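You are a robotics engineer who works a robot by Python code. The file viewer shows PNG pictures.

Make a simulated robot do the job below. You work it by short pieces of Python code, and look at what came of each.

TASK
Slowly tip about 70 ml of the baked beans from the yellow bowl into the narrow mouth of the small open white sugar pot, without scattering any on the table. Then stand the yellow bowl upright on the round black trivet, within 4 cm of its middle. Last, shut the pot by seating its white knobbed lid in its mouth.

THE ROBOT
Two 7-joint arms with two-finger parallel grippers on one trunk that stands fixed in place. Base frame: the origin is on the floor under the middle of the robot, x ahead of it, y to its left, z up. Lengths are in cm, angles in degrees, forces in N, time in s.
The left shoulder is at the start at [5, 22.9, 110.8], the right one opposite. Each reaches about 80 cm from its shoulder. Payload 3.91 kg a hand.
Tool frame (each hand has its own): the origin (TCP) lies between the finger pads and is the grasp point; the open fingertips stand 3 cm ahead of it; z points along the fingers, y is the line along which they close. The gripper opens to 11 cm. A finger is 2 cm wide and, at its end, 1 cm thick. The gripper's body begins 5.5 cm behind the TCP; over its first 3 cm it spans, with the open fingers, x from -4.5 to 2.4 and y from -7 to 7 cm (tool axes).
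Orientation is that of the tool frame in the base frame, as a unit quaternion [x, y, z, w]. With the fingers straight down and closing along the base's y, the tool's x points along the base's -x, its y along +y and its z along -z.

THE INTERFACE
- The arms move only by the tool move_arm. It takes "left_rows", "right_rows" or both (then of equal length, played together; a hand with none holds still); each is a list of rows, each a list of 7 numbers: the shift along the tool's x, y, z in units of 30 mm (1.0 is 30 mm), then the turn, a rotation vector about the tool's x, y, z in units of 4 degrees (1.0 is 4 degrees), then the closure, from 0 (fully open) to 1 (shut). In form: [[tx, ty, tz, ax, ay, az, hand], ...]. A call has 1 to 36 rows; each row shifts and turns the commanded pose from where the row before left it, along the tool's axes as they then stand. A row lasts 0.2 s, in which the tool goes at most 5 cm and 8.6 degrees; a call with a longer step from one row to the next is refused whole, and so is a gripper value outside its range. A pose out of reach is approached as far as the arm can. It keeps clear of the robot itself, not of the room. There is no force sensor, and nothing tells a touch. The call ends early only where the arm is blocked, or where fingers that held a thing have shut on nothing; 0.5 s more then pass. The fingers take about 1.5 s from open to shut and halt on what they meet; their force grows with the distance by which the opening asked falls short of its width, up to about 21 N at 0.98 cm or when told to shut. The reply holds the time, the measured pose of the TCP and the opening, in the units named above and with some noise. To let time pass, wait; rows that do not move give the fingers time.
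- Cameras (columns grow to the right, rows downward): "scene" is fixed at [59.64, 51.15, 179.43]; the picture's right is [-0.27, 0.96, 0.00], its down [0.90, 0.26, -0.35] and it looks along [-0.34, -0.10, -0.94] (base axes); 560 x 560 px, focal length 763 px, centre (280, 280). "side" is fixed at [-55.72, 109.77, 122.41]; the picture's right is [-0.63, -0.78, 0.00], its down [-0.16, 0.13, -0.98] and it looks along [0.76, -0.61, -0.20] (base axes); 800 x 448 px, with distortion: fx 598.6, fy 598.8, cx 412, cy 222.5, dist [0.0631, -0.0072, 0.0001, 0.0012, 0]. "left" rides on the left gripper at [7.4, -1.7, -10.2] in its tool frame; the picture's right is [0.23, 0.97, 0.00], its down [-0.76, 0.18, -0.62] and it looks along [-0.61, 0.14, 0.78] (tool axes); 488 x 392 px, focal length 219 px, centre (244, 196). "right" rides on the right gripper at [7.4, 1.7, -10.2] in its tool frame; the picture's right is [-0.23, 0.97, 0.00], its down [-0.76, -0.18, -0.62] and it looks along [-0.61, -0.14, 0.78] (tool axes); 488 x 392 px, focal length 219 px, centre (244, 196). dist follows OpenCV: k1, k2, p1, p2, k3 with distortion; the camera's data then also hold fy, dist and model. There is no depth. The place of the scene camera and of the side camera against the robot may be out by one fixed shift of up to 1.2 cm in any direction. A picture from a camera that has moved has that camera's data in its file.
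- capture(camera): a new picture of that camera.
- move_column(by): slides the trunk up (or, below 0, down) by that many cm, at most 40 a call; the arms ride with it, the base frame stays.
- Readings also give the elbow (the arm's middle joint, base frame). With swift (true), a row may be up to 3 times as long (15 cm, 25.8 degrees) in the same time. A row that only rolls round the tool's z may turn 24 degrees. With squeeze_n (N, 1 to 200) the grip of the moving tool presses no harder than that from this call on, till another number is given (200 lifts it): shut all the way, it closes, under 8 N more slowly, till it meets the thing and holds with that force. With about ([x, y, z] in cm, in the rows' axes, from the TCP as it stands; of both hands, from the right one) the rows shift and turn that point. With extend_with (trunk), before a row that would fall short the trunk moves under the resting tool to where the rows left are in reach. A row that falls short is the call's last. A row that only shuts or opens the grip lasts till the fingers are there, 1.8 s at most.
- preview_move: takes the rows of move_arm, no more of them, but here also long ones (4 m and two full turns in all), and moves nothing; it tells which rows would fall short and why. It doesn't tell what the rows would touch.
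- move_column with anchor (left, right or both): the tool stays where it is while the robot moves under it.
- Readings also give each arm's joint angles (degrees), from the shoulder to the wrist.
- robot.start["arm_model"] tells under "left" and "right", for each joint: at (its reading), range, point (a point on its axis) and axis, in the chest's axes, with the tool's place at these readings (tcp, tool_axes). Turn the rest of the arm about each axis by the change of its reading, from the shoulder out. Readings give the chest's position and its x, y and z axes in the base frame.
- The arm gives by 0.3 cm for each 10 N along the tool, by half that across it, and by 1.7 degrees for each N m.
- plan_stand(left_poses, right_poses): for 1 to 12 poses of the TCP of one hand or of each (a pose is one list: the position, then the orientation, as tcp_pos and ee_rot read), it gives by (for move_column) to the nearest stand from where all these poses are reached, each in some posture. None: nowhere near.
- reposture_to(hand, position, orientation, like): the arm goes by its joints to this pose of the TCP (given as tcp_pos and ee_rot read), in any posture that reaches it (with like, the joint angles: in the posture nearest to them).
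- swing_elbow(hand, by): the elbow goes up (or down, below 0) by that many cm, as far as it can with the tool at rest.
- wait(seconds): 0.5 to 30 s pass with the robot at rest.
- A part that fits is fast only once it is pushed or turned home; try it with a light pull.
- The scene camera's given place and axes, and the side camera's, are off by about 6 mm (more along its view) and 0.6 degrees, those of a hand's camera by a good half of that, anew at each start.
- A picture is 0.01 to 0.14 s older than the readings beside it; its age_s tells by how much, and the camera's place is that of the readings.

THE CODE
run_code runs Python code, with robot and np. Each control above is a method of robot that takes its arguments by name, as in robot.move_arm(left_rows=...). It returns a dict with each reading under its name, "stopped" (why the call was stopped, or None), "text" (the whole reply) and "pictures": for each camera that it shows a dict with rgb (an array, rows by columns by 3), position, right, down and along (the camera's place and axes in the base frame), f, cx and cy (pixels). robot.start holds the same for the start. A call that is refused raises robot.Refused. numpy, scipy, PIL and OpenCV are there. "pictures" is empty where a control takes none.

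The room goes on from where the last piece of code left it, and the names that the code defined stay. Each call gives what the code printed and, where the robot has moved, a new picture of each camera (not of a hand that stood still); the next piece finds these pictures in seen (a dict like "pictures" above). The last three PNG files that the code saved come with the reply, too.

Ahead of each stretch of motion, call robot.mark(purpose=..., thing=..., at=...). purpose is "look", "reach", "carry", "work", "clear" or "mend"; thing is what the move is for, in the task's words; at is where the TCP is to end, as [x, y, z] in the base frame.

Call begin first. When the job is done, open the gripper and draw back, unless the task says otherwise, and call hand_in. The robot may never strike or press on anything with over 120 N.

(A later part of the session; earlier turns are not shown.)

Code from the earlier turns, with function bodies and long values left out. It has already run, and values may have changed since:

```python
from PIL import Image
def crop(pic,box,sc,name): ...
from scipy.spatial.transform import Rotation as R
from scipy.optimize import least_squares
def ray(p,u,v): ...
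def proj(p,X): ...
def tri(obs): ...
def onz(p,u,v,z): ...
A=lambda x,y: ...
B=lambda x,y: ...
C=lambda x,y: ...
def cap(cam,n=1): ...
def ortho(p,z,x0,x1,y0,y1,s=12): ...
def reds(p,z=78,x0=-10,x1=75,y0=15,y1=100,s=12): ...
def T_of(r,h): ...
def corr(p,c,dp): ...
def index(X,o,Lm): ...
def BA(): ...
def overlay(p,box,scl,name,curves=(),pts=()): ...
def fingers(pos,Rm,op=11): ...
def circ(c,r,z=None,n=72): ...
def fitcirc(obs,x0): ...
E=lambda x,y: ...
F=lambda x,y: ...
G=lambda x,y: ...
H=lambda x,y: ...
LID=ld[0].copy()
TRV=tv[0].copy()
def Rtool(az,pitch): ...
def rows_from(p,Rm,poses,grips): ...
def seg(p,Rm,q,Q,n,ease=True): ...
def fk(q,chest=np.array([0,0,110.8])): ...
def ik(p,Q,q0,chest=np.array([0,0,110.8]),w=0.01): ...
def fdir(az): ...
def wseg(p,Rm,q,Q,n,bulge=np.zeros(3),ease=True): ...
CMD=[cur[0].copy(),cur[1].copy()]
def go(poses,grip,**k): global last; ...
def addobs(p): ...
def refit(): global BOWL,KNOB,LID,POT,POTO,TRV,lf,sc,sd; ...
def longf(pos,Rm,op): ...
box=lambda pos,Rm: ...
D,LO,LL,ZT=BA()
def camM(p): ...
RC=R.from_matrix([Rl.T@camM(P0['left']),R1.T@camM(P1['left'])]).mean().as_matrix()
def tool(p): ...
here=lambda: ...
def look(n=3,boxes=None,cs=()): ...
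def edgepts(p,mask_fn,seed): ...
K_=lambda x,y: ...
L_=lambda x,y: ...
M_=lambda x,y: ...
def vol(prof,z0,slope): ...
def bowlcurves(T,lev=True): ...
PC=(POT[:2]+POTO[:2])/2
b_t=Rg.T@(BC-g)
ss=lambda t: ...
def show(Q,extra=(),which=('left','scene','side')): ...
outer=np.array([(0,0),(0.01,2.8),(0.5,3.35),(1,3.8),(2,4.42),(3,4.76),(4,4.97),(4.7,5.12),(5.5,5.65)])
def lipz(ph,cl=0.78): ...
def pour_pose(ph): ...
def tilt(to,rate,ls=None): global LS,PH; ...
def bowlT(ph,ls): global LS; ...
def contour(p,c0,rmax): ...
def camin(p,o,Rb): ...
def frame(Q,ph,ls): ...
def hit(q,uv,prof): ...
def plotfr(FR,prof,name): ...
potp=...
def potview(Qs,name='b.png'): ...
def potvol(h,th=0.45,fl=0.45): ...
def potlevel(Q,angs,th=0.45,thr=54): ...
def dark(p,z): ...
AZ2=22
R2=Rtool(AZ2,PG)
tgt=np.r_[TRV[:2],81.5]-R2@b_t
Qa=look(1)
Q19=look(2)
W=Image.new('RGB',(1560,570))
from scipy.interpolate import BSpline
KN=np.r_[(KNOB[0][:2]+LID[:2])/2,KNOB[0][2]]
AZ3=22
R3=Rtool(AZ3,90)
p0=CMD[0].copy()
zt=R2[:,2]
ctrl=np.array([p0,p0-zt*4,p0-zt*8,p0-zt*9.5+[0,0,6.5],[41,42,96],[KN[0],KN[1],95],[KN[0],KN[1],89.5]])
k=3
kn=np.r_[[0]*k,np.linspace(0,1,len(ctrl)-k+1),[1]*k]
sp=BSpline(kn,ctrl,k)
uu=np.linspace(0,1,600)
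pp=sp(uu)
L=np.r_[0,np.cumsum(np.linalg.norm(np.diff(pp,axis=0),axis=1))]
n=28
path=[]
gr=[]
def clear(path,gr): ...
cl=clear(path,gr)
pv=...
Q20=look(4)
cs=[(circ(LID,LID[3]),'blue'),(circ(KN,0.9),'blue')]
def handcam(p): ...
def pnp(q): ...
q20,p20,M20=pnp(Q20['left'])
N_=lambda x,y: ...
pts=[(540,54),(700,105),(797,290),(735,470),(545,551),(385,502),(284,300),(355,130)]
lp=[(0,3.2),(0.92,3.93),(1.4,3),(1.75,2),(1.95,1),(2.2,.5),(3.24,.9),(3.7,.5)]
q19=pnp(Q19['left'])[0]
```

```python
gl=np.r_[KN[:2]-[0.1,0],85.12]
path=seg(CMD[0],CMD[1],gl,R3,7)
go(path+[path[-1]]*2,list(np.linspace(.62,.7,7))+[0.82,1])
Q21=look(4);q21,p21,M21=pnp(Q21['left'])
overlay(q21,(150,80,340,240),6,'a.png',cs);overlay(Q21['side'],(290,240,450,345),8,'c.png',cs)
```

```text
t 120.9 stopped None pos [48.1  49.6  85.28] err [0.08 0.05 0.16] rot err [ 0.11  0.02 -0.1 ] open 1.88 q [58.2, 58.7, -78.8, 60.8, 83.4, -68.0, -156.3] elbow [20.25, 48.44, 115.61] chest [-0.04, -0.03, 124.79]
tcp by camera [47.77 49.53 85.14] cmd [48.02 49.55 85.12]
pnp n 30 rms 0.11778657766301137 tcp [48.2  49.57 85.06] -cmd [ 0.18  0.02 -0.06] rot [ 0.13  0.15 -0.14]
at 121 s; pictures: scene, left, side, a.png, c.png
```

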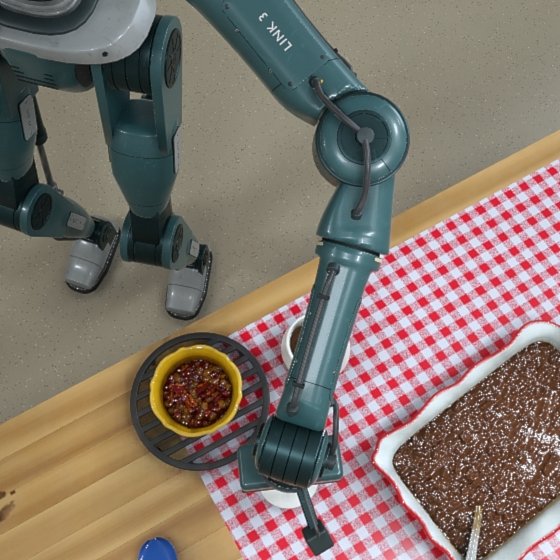

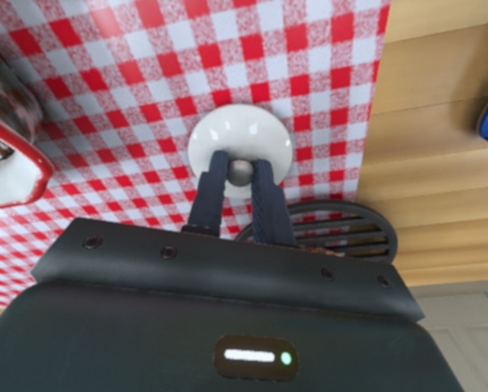

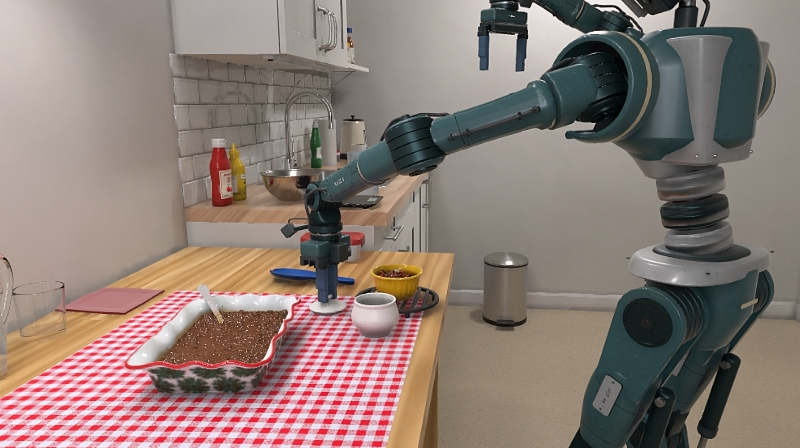

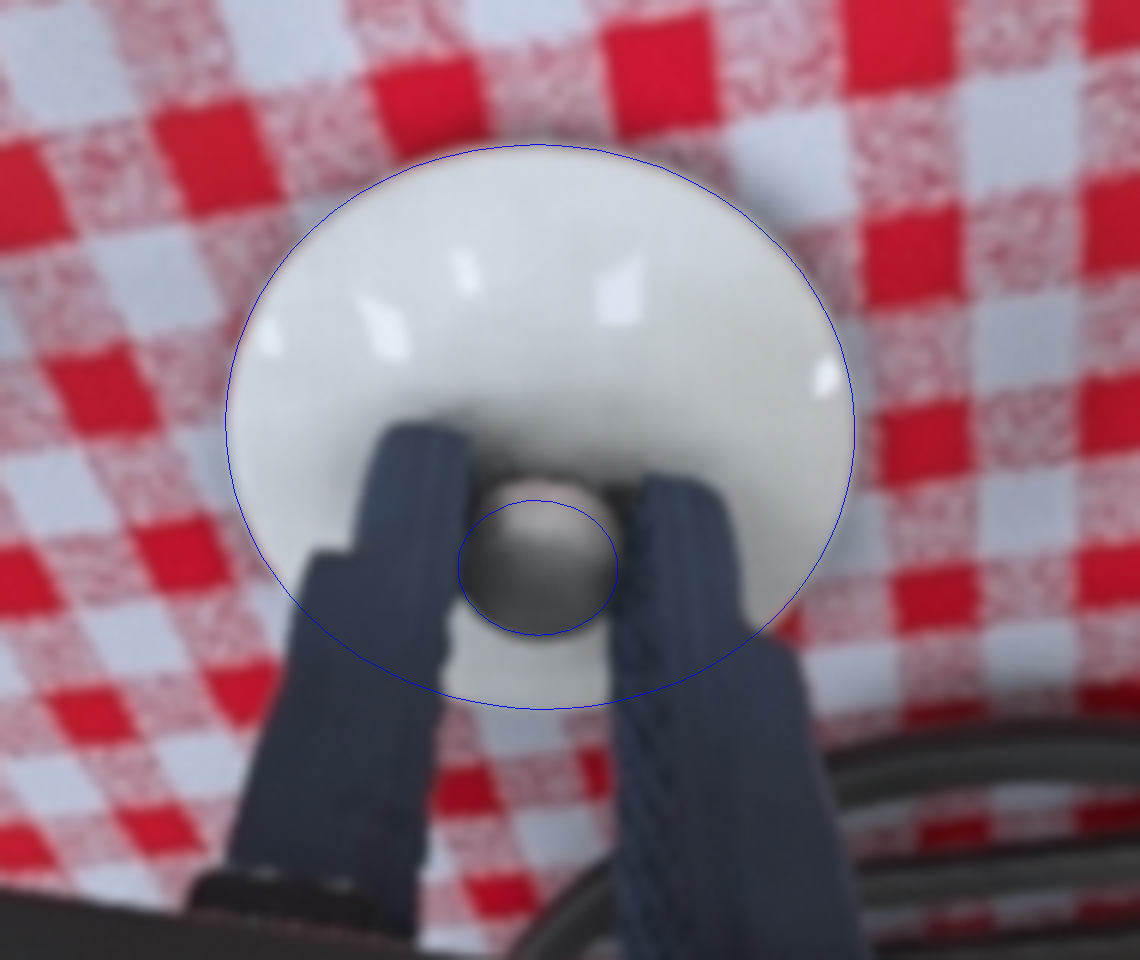

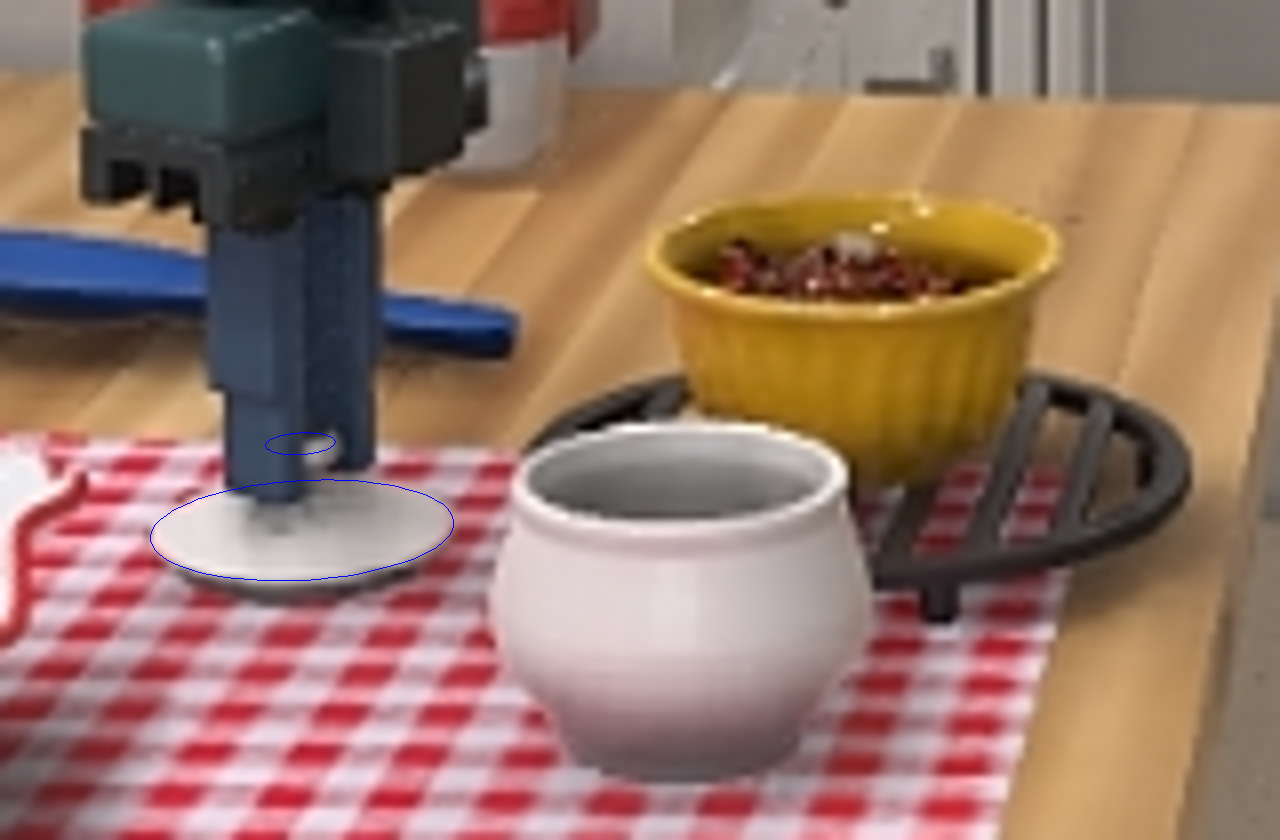

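```python
lid_t=M21.T@(LID[:3]-p21);Rl_t=M21.T.copy()
dxy=PC-LID[:2];ab=gl+np.r_[dxy,7.45]
ctrl=np.array([gl,gl+[0,0,6],gl+[-3,0,10],ab+[0,0,3],ab]);kn=np.r_[[0]*3,np.linspace(0,1,3),[1]*3];sp=BSpline(kn,ctrl,3)
pp=sp(uu);L=np.r_[0,np.cumsum(np.linalg.norm(np.diff(pp,axis=0),axis=1))]
path=[(sp(np.interp(ss(t)*L[-1],L,uu)),R3) for t in np.linspace(0,1,18)[1:]]
assert all((p[2]-gl[2]>7.3) or np.linalg.norm(p[:2]-PC)>10 for p,_ in path)
robot.mark(purpose='carry',thing='white knobbed lid to the sugar pot',at=[float(v) for v in gl+np.r_[dxy,5.8]])
go(path,1)
Q22=look(4);q22,p22,M22=pnp(Q22['left'])
lc=p22+M22@lid_t;print('lid centre',lc,'pot',PC,lc[:2]-PC)
cs=[(circ(lc,LID[3]),'blue'),(circ(POTO,POTO[3]),'lime')]
overlay(q22,(150,80,340,240),6,'a.png',cs);overlay(Q22['side'],(340,265,415,345),12,'c.png',cs);overlay(Q22['scene'],(260,290,380,410),8,'b.png',cs)
```

```text
t 124.8 stopped None pos [31.72 48.82 92.8 ] err [-0.    0.01  0.23] rot err [ 0.13 -0.09 -0.1 ] open 1.88 q [52.8, 93.4, -79.3, 107.1, 83.8, -64.2, -142.7] elbow [5.14, 54.04, 124.98] chest [-0.04, -0.03, 124.79]
tcp by camera [31.69 48.89 92.82] cmd [31.72 48.81 92.57]
pnp n 55 rms 0.09084339240806116 tcp [31.83 48.84 92.68] -cmd [0.1  0.04 0.11] rot [ 0.06  0.08 -0.13]
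lid centre [31.74 48.83 88.46] pot [31.82 48.81] [-0.07  0.01]
at 125 s; pictures: scene, left, side, a.png, c.png, b.png
```

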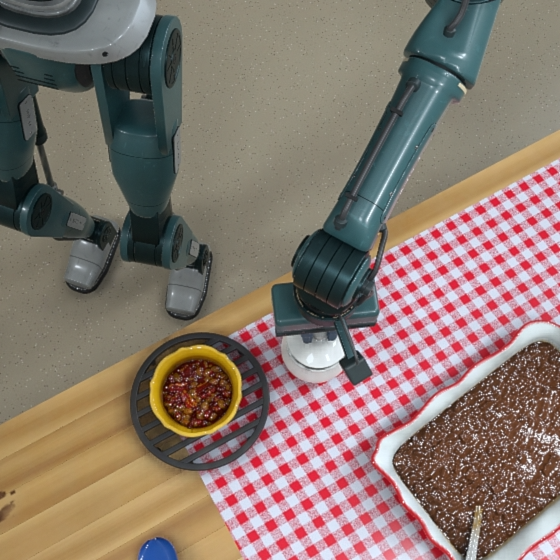

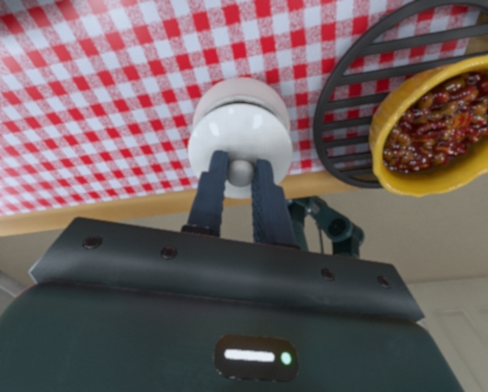

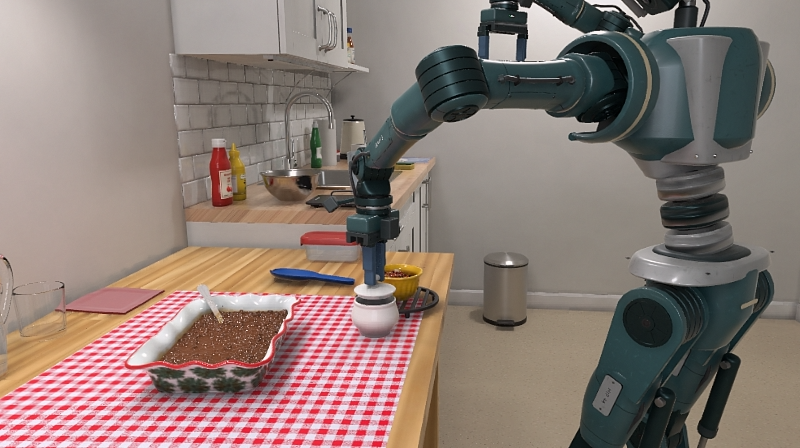

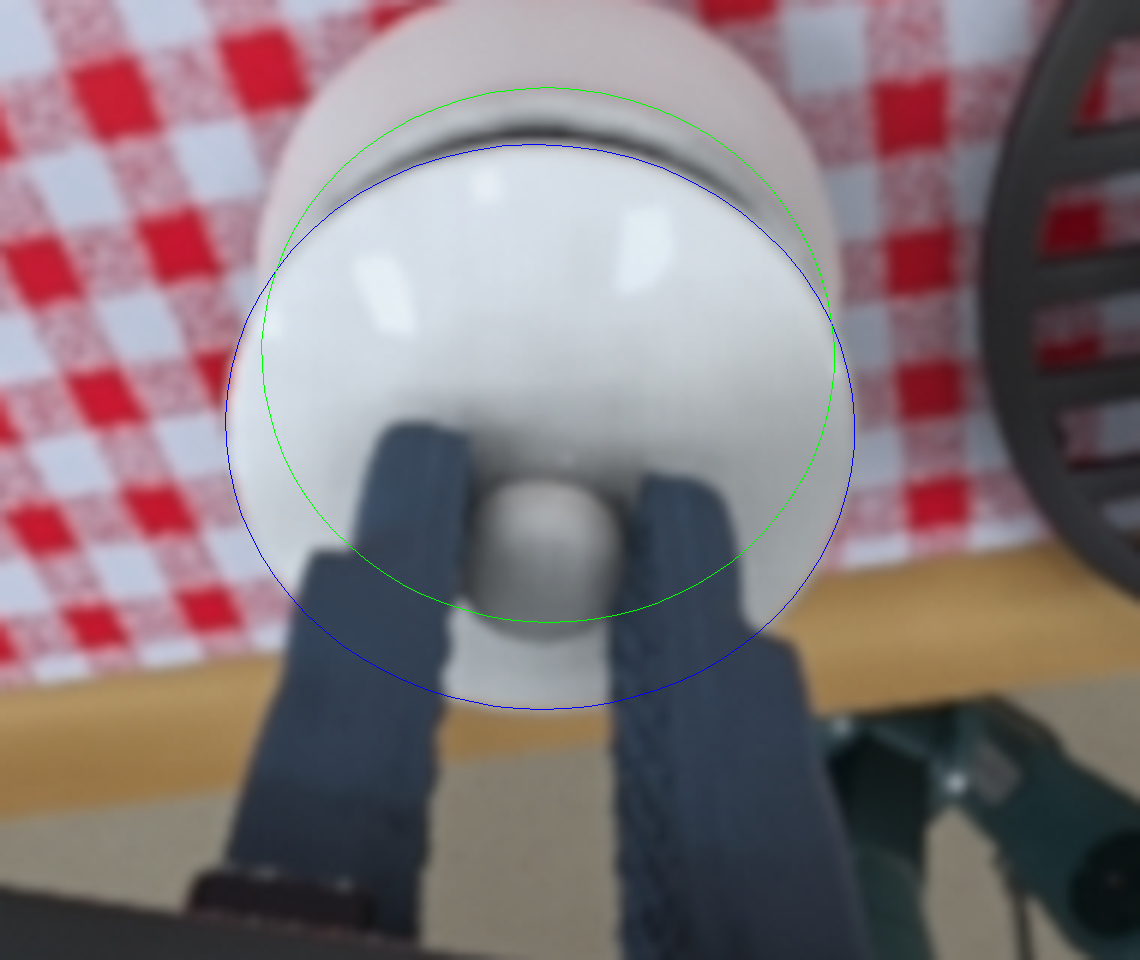

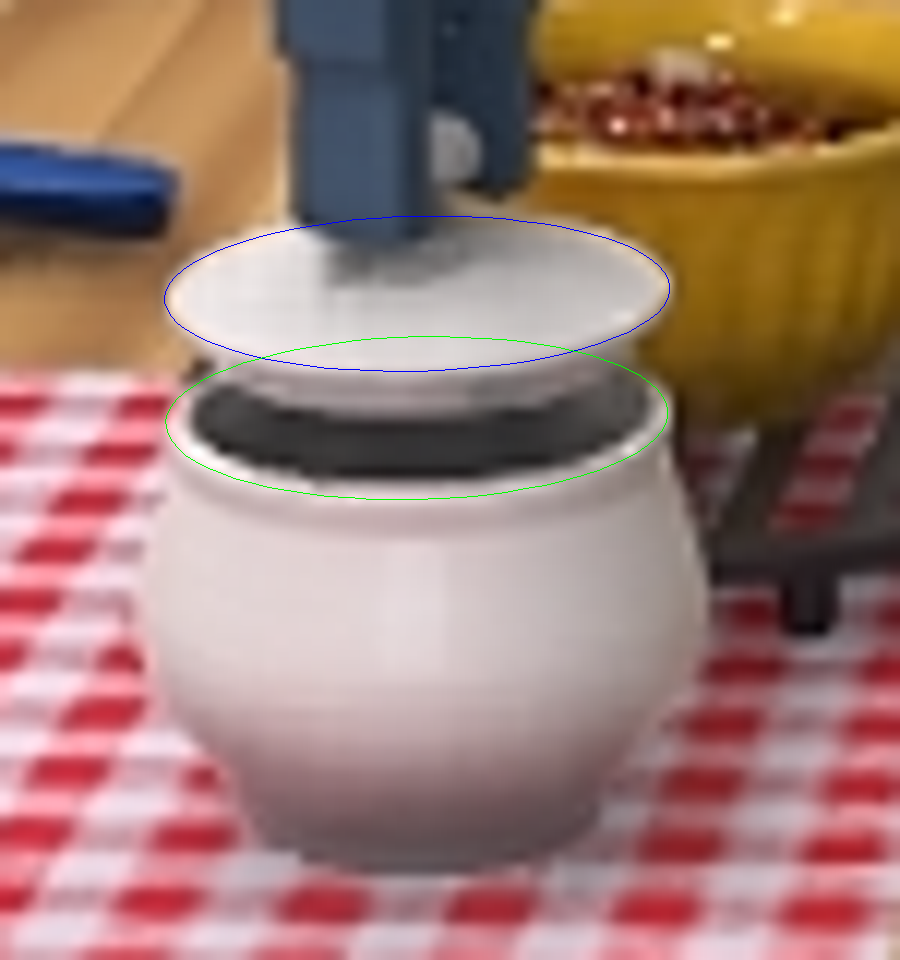

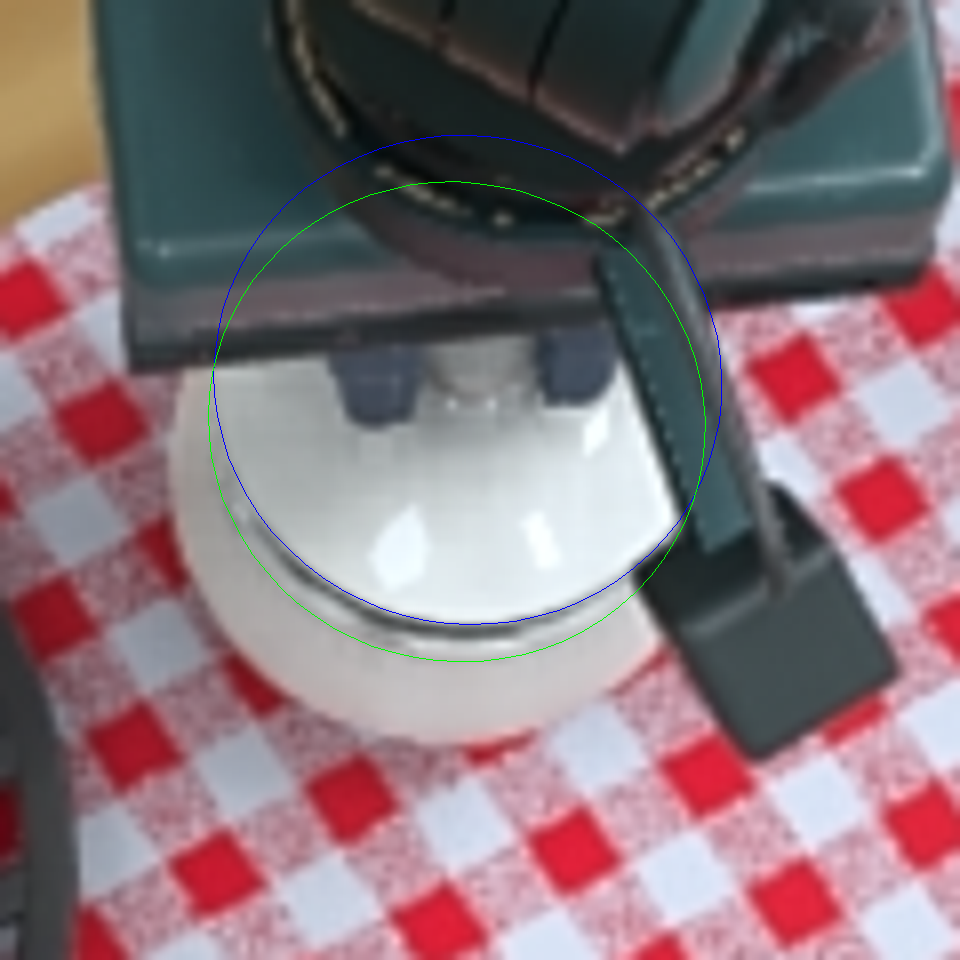

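```python
tg=CMD[0]+[0.08,-0.02,-1.85]
robot.mark(purpose='work',thing='white knobbed lid, seated in the sugar pot',at=[float(v) for v in tg])
go(seg(CMD[0],CMD[1],tg,R3,8),1)
Q23=look(4);q23,p23,M23=pnp(Q23['left'])
lc=p23+M23@lid_t;print('lid centre',lc,'pot',PC,lc[:2]-PC)
cs=[(circ(lc,LID[3]),'blue')]
overlay(q23,(150,60,340,240),5,'a.png',cs);overlay(Q23['side'],(340,265,415,345),12,'c.png');overlay(Q23['scene'],(260,290,380,410),8,'b.png')
```

```text
t 126.7 stopped None pos [32.14 48.83 90.98] err [0.34 0.04 0.26] rot err [ 0.13 -0.09 -0.1 ] open 1.88 q [51.4, 91.7, -80.3, 105.4, 82.6, -61.9, -142.4] elbow [6.1, 53.89, 124.35] chest [-0.05, -0.05, 124.79]
tcp by camera [31.87 48.83 91.11] cmd [31.8  48.79 90.72]
pnp n 55 rms 0.10357688858880466 tcp [31.99 48.8  90.88] -cmd [0.18 0.01 0.16] rot [ 0.15  0.04 -0.12]
lid centre [31.91 48.79 86.65] pot [31.82 48.81] [ 0.09 -0.03]
at 127 s; pictures: scene, left, side, a.png, c.png, b.png
```

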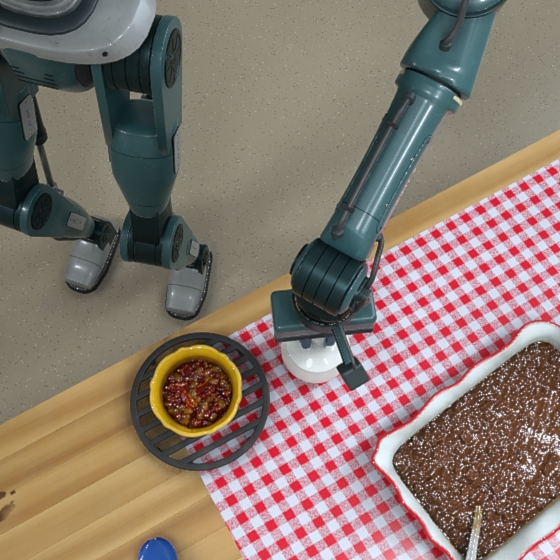

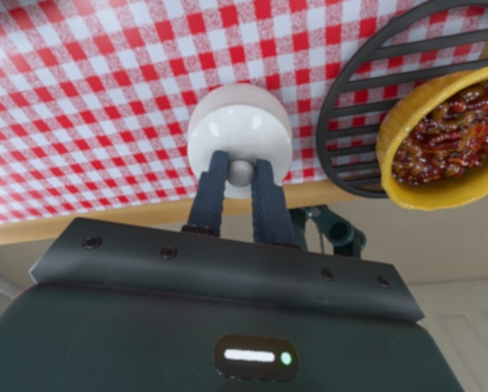

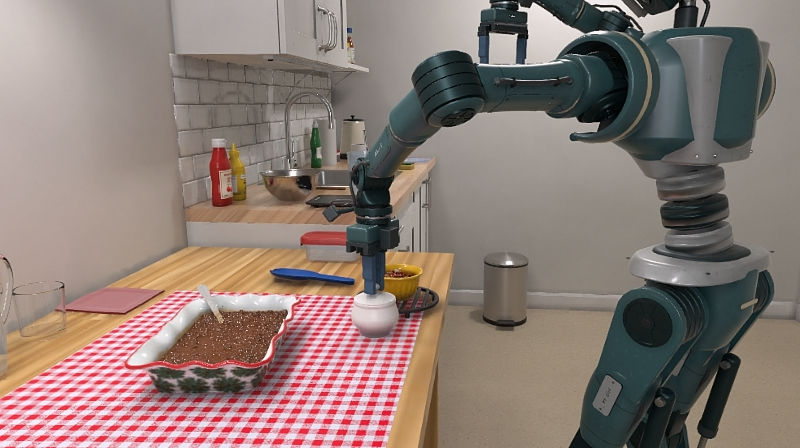

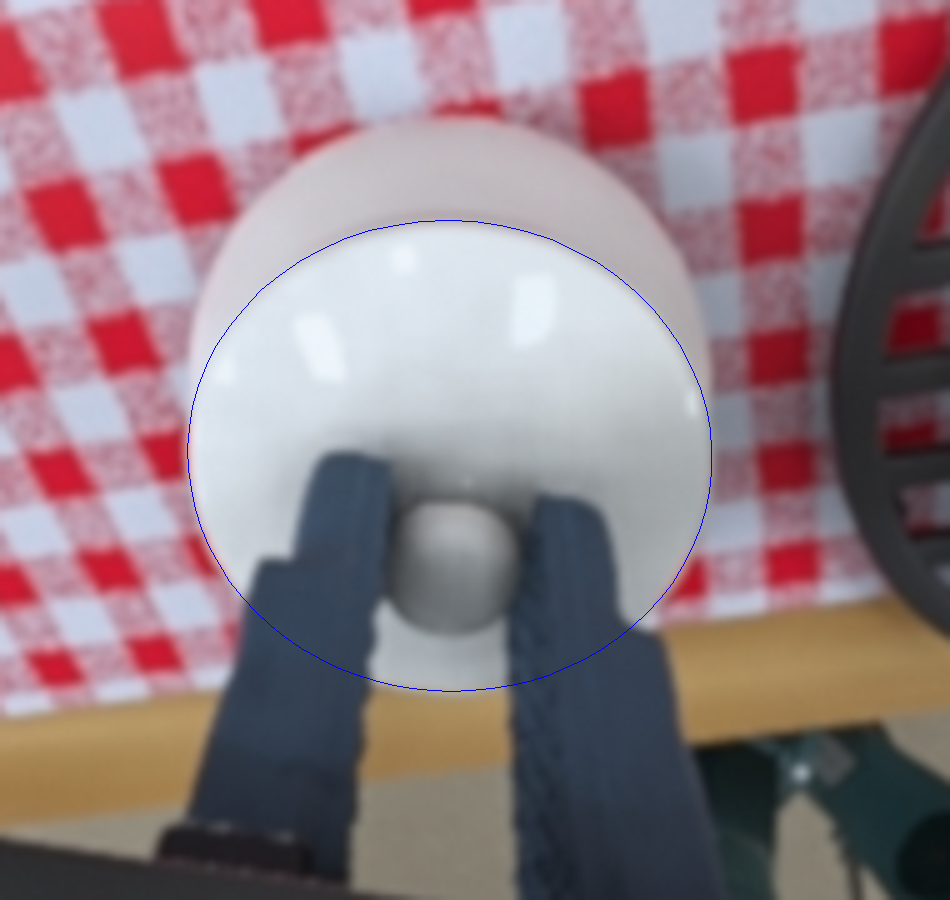

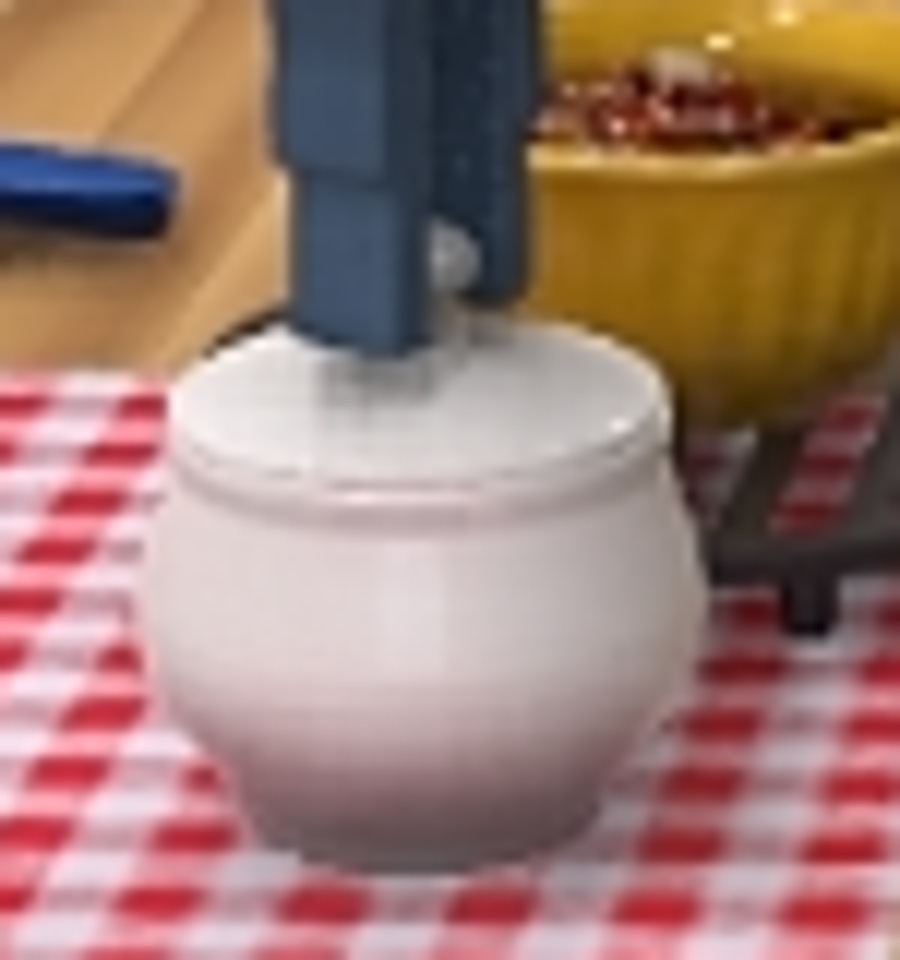

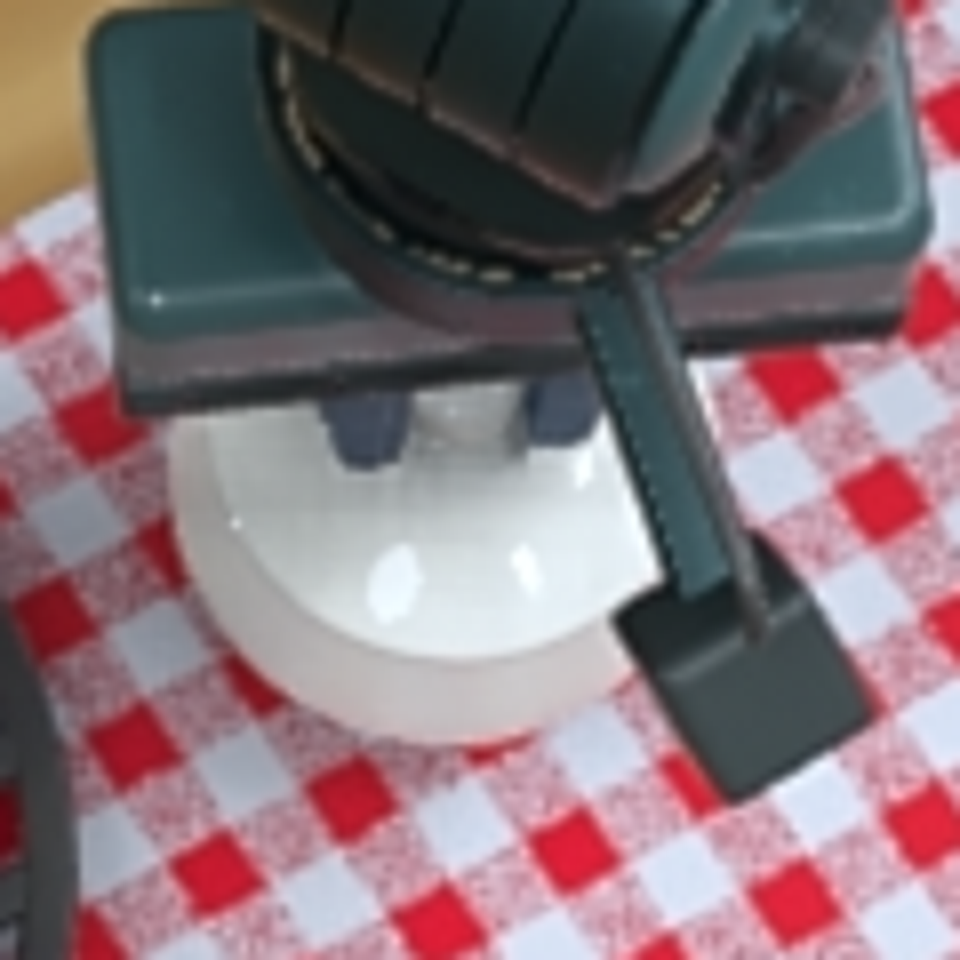

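```python
z_seat=CMD[0].copy()
go(seg(CMD[0],CMD[1],z_seat+[-0.03,0,-0.6],R3,4),1)
Q24=look(4);q24,p24,M24=pnp(Q24['left'])
lc=p24+M24@lid_t;print('lid centre',lc,'pot',PC,lc[:2]-PC)
cs=[(circ(lc,LID[3]),'blue')]
overlay(q24,(150,60,340,240),5,'a.png',cs)
def sbs(Qs,box=(345,275,405,345),s=12,name='c.png',cam='side'):
    ims=[overlay(Q[cam],box,s,None) for Q in Qs];W=Image.new('RGB',(sum(i.width for i in ims),ims[0].height))
    for i,im in enumerate(ims): W.paste(im,(i*im.width,0))
    W.save(name)
sbs([Q23,Q24])
```

```text
t 127.7 stopped None pos [32.   48.75 90.91] err [ 0.23 -0.04  0.79] rot err [ 0.29 -0.29  0.15] open 1.88 q [51.2, 91.5, -80.3, 105.3, 82.4, -61.6, -142.1] elbow [6.27, 53.94, 124.19] chest [-0.0, -0.17, 124.87]
tcp by camera [31.87 48.8  91.02] cmd [31.77 48.79 90.12]
pnp n 55 rms 0.10314751803306876 tcp [32.   48.76 90.83] -cmd [ 0.22 -0.03  0.71] rot [ 0.27 -0.15  0.  ]
lid centre [31.93 48.76 86.61] pot [31.82 48.81] [ 0.12 -0.05]
at 128 s; pictures: scene, side, a.png, c.png
```

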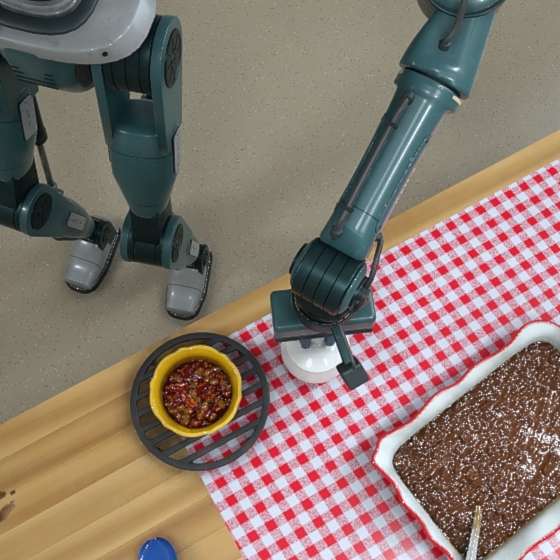

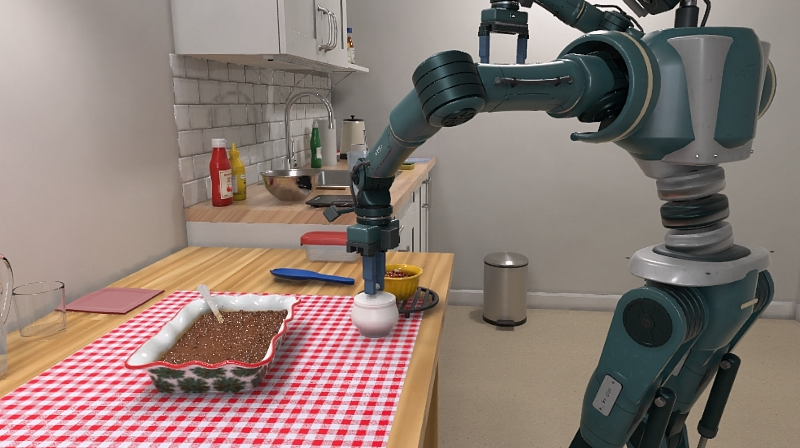

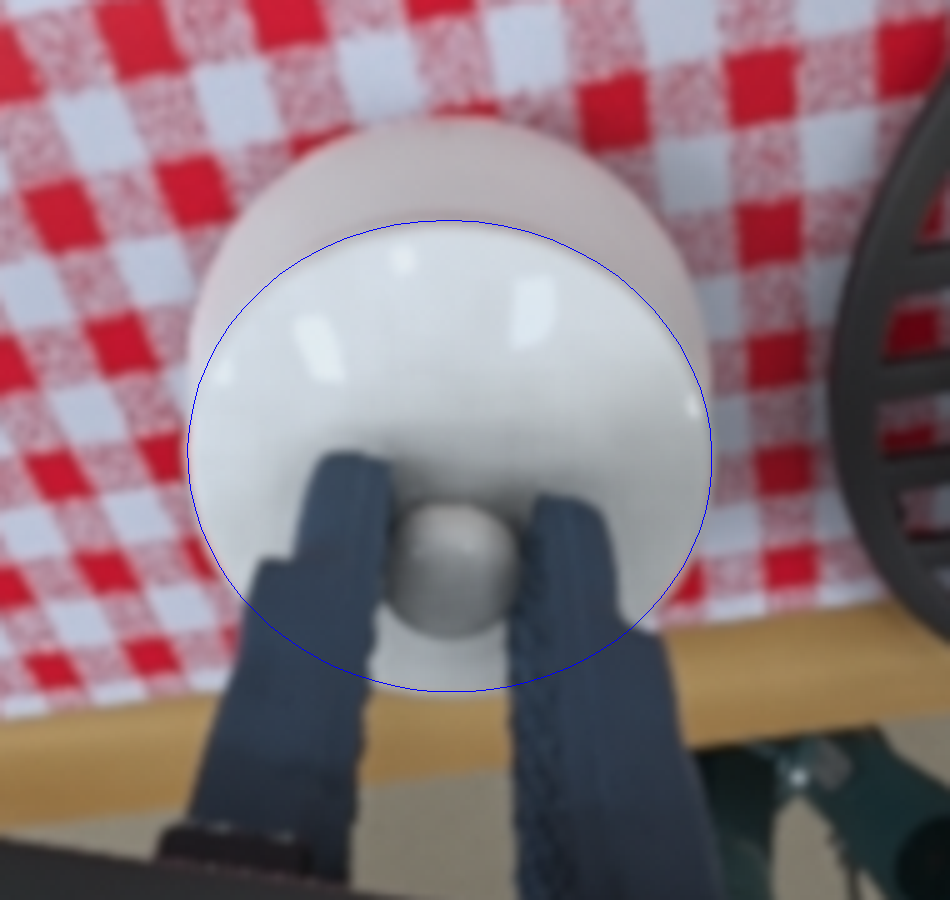

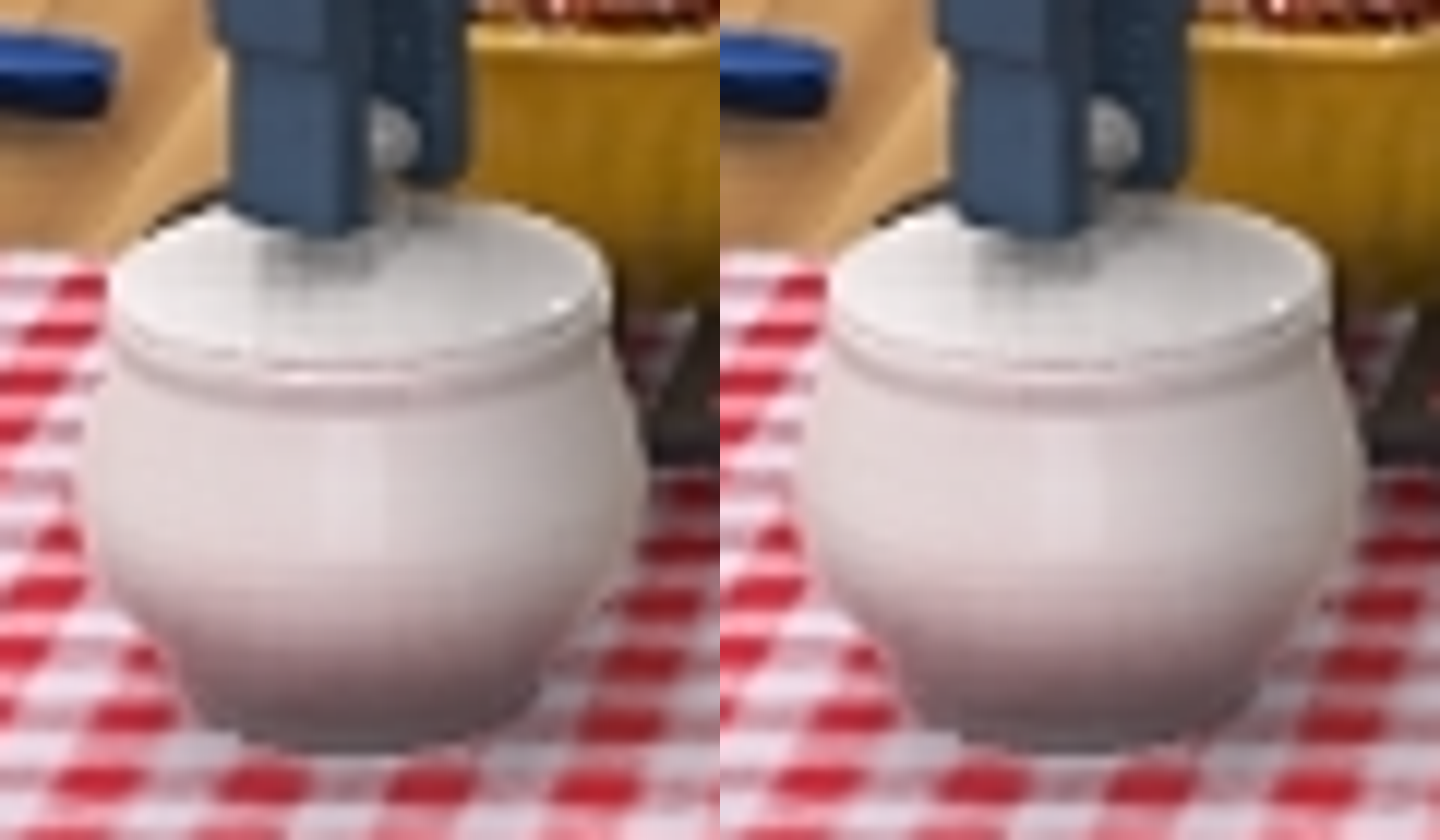

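```python
go(seg(CMD[0],CMD[1],z_seat+[-0.03,0,0.45],R3,5),1)
Q25=look(4);q25,p25,M25=pnp(Q25['left'])
lc=p25+M25@lid_t;print('lid centre',lc,'pot',PC,lc[:2]-PC)
sbs([Q24,Q25])
```

```text
t 129.0 stopped None pos [31.85 48.84 91.39] err [0.08 0.05 0.22] rot err [ 0.11  0.02 -0.21] open 1.88 q [51.3, 92.1, -79.9, 105.9, 82.8, -62.4, -142.3] elbow [6.06, 54.15, 124.27] chest [-0.08, 0.05, 124.8]
tcp by camera [31.58 48.8  91.42] cmd [31.77 48.79 91.17]
pnp n 54 rms 0.10363923706983624 tcp [31.91 48.76 91.19] -cmd [ 0.14 -0.03  0.02] rot [ 0.08  0.1  -0.15]
lid centre [31.83 48.75 86.97] pot [31.82 48.81] [ 0.01 -0.07]
at 129 s; pictures: scene, left, side, c.png
```

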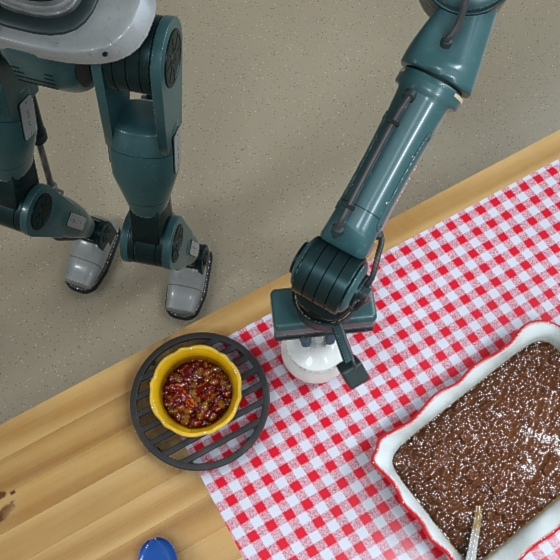

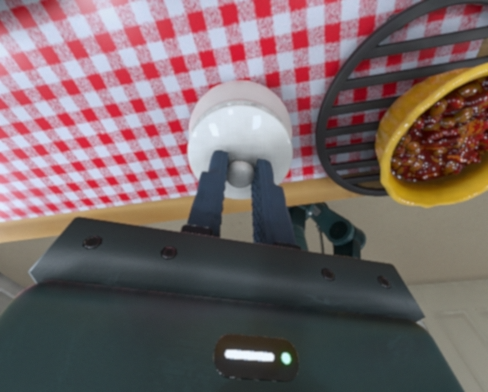

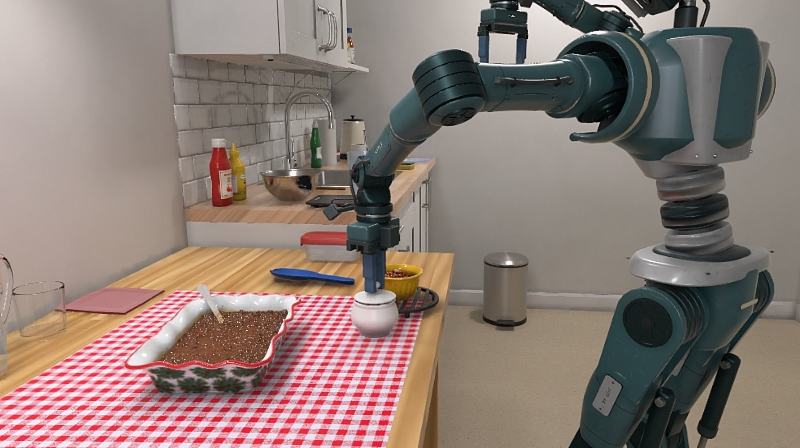

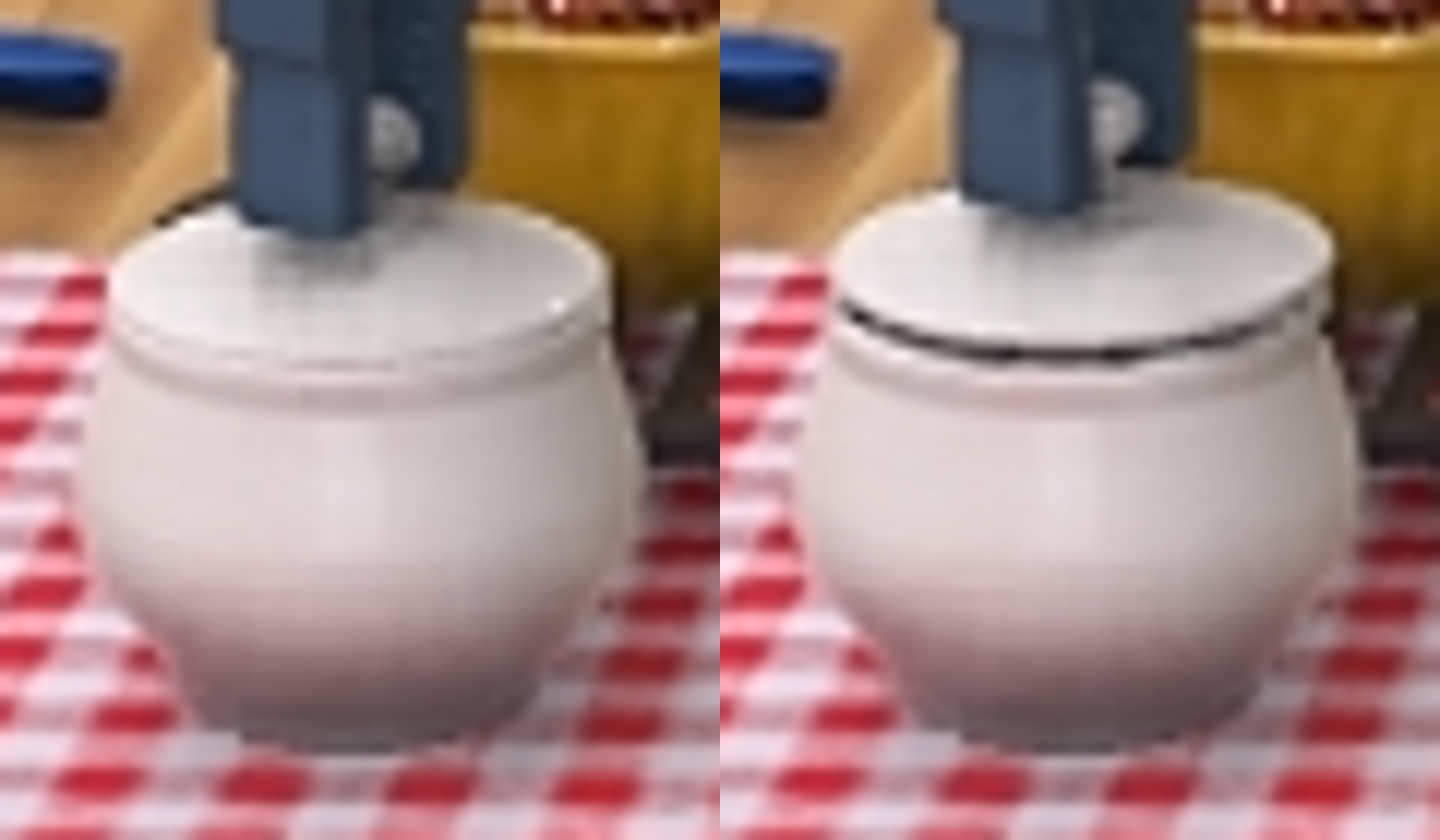

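```python
s0=z_seat+[-0.07,0.04,0]
robot.mark(purpose='work',thing='white knobbed lid, pressed home in the sugar pot',at=[float(v) for v in s0])
path=seg(CMD[0],CMD[1],s0+[0,0,1.6],R3,4)+seg(s0+[0,0,1.6],R3,s0+[0,0,-1.05],R3,11)
go(path,1)
Q26=look(3);q26,p26,M26=pnp(Q26['left'])
sbs([Q24,Q26]);overlay(q26,(150,60,340,240),5,'a.png',[(circ(PC,LID[3],86.65),'blue')])
```

```text
t 132.2 stopped None pos [31.91 48.83 90.78] err [0.18 0.   1.11] rot err [ 0.29 -0.29  0.01] open 1.87 q [50.3, 91.5, -79.9, 105.0, 82.4, -61.0, -142.2] elbow [6.02, 54.15, 124.36] chest [0.01, -0.14, 124.76]
tcp by camera [31.69 48.85 90.83] cmd [31.73 48.83 89.67]
pnp n 54 rms 0.10774387303249001 tcp [31.92 48.85 90.66] -cmd [0.18 0.03 0.99] rot [ 0.25 -0.29  0.09]
at 132 s; pictures: scene, left, side, c.png, a.png
```

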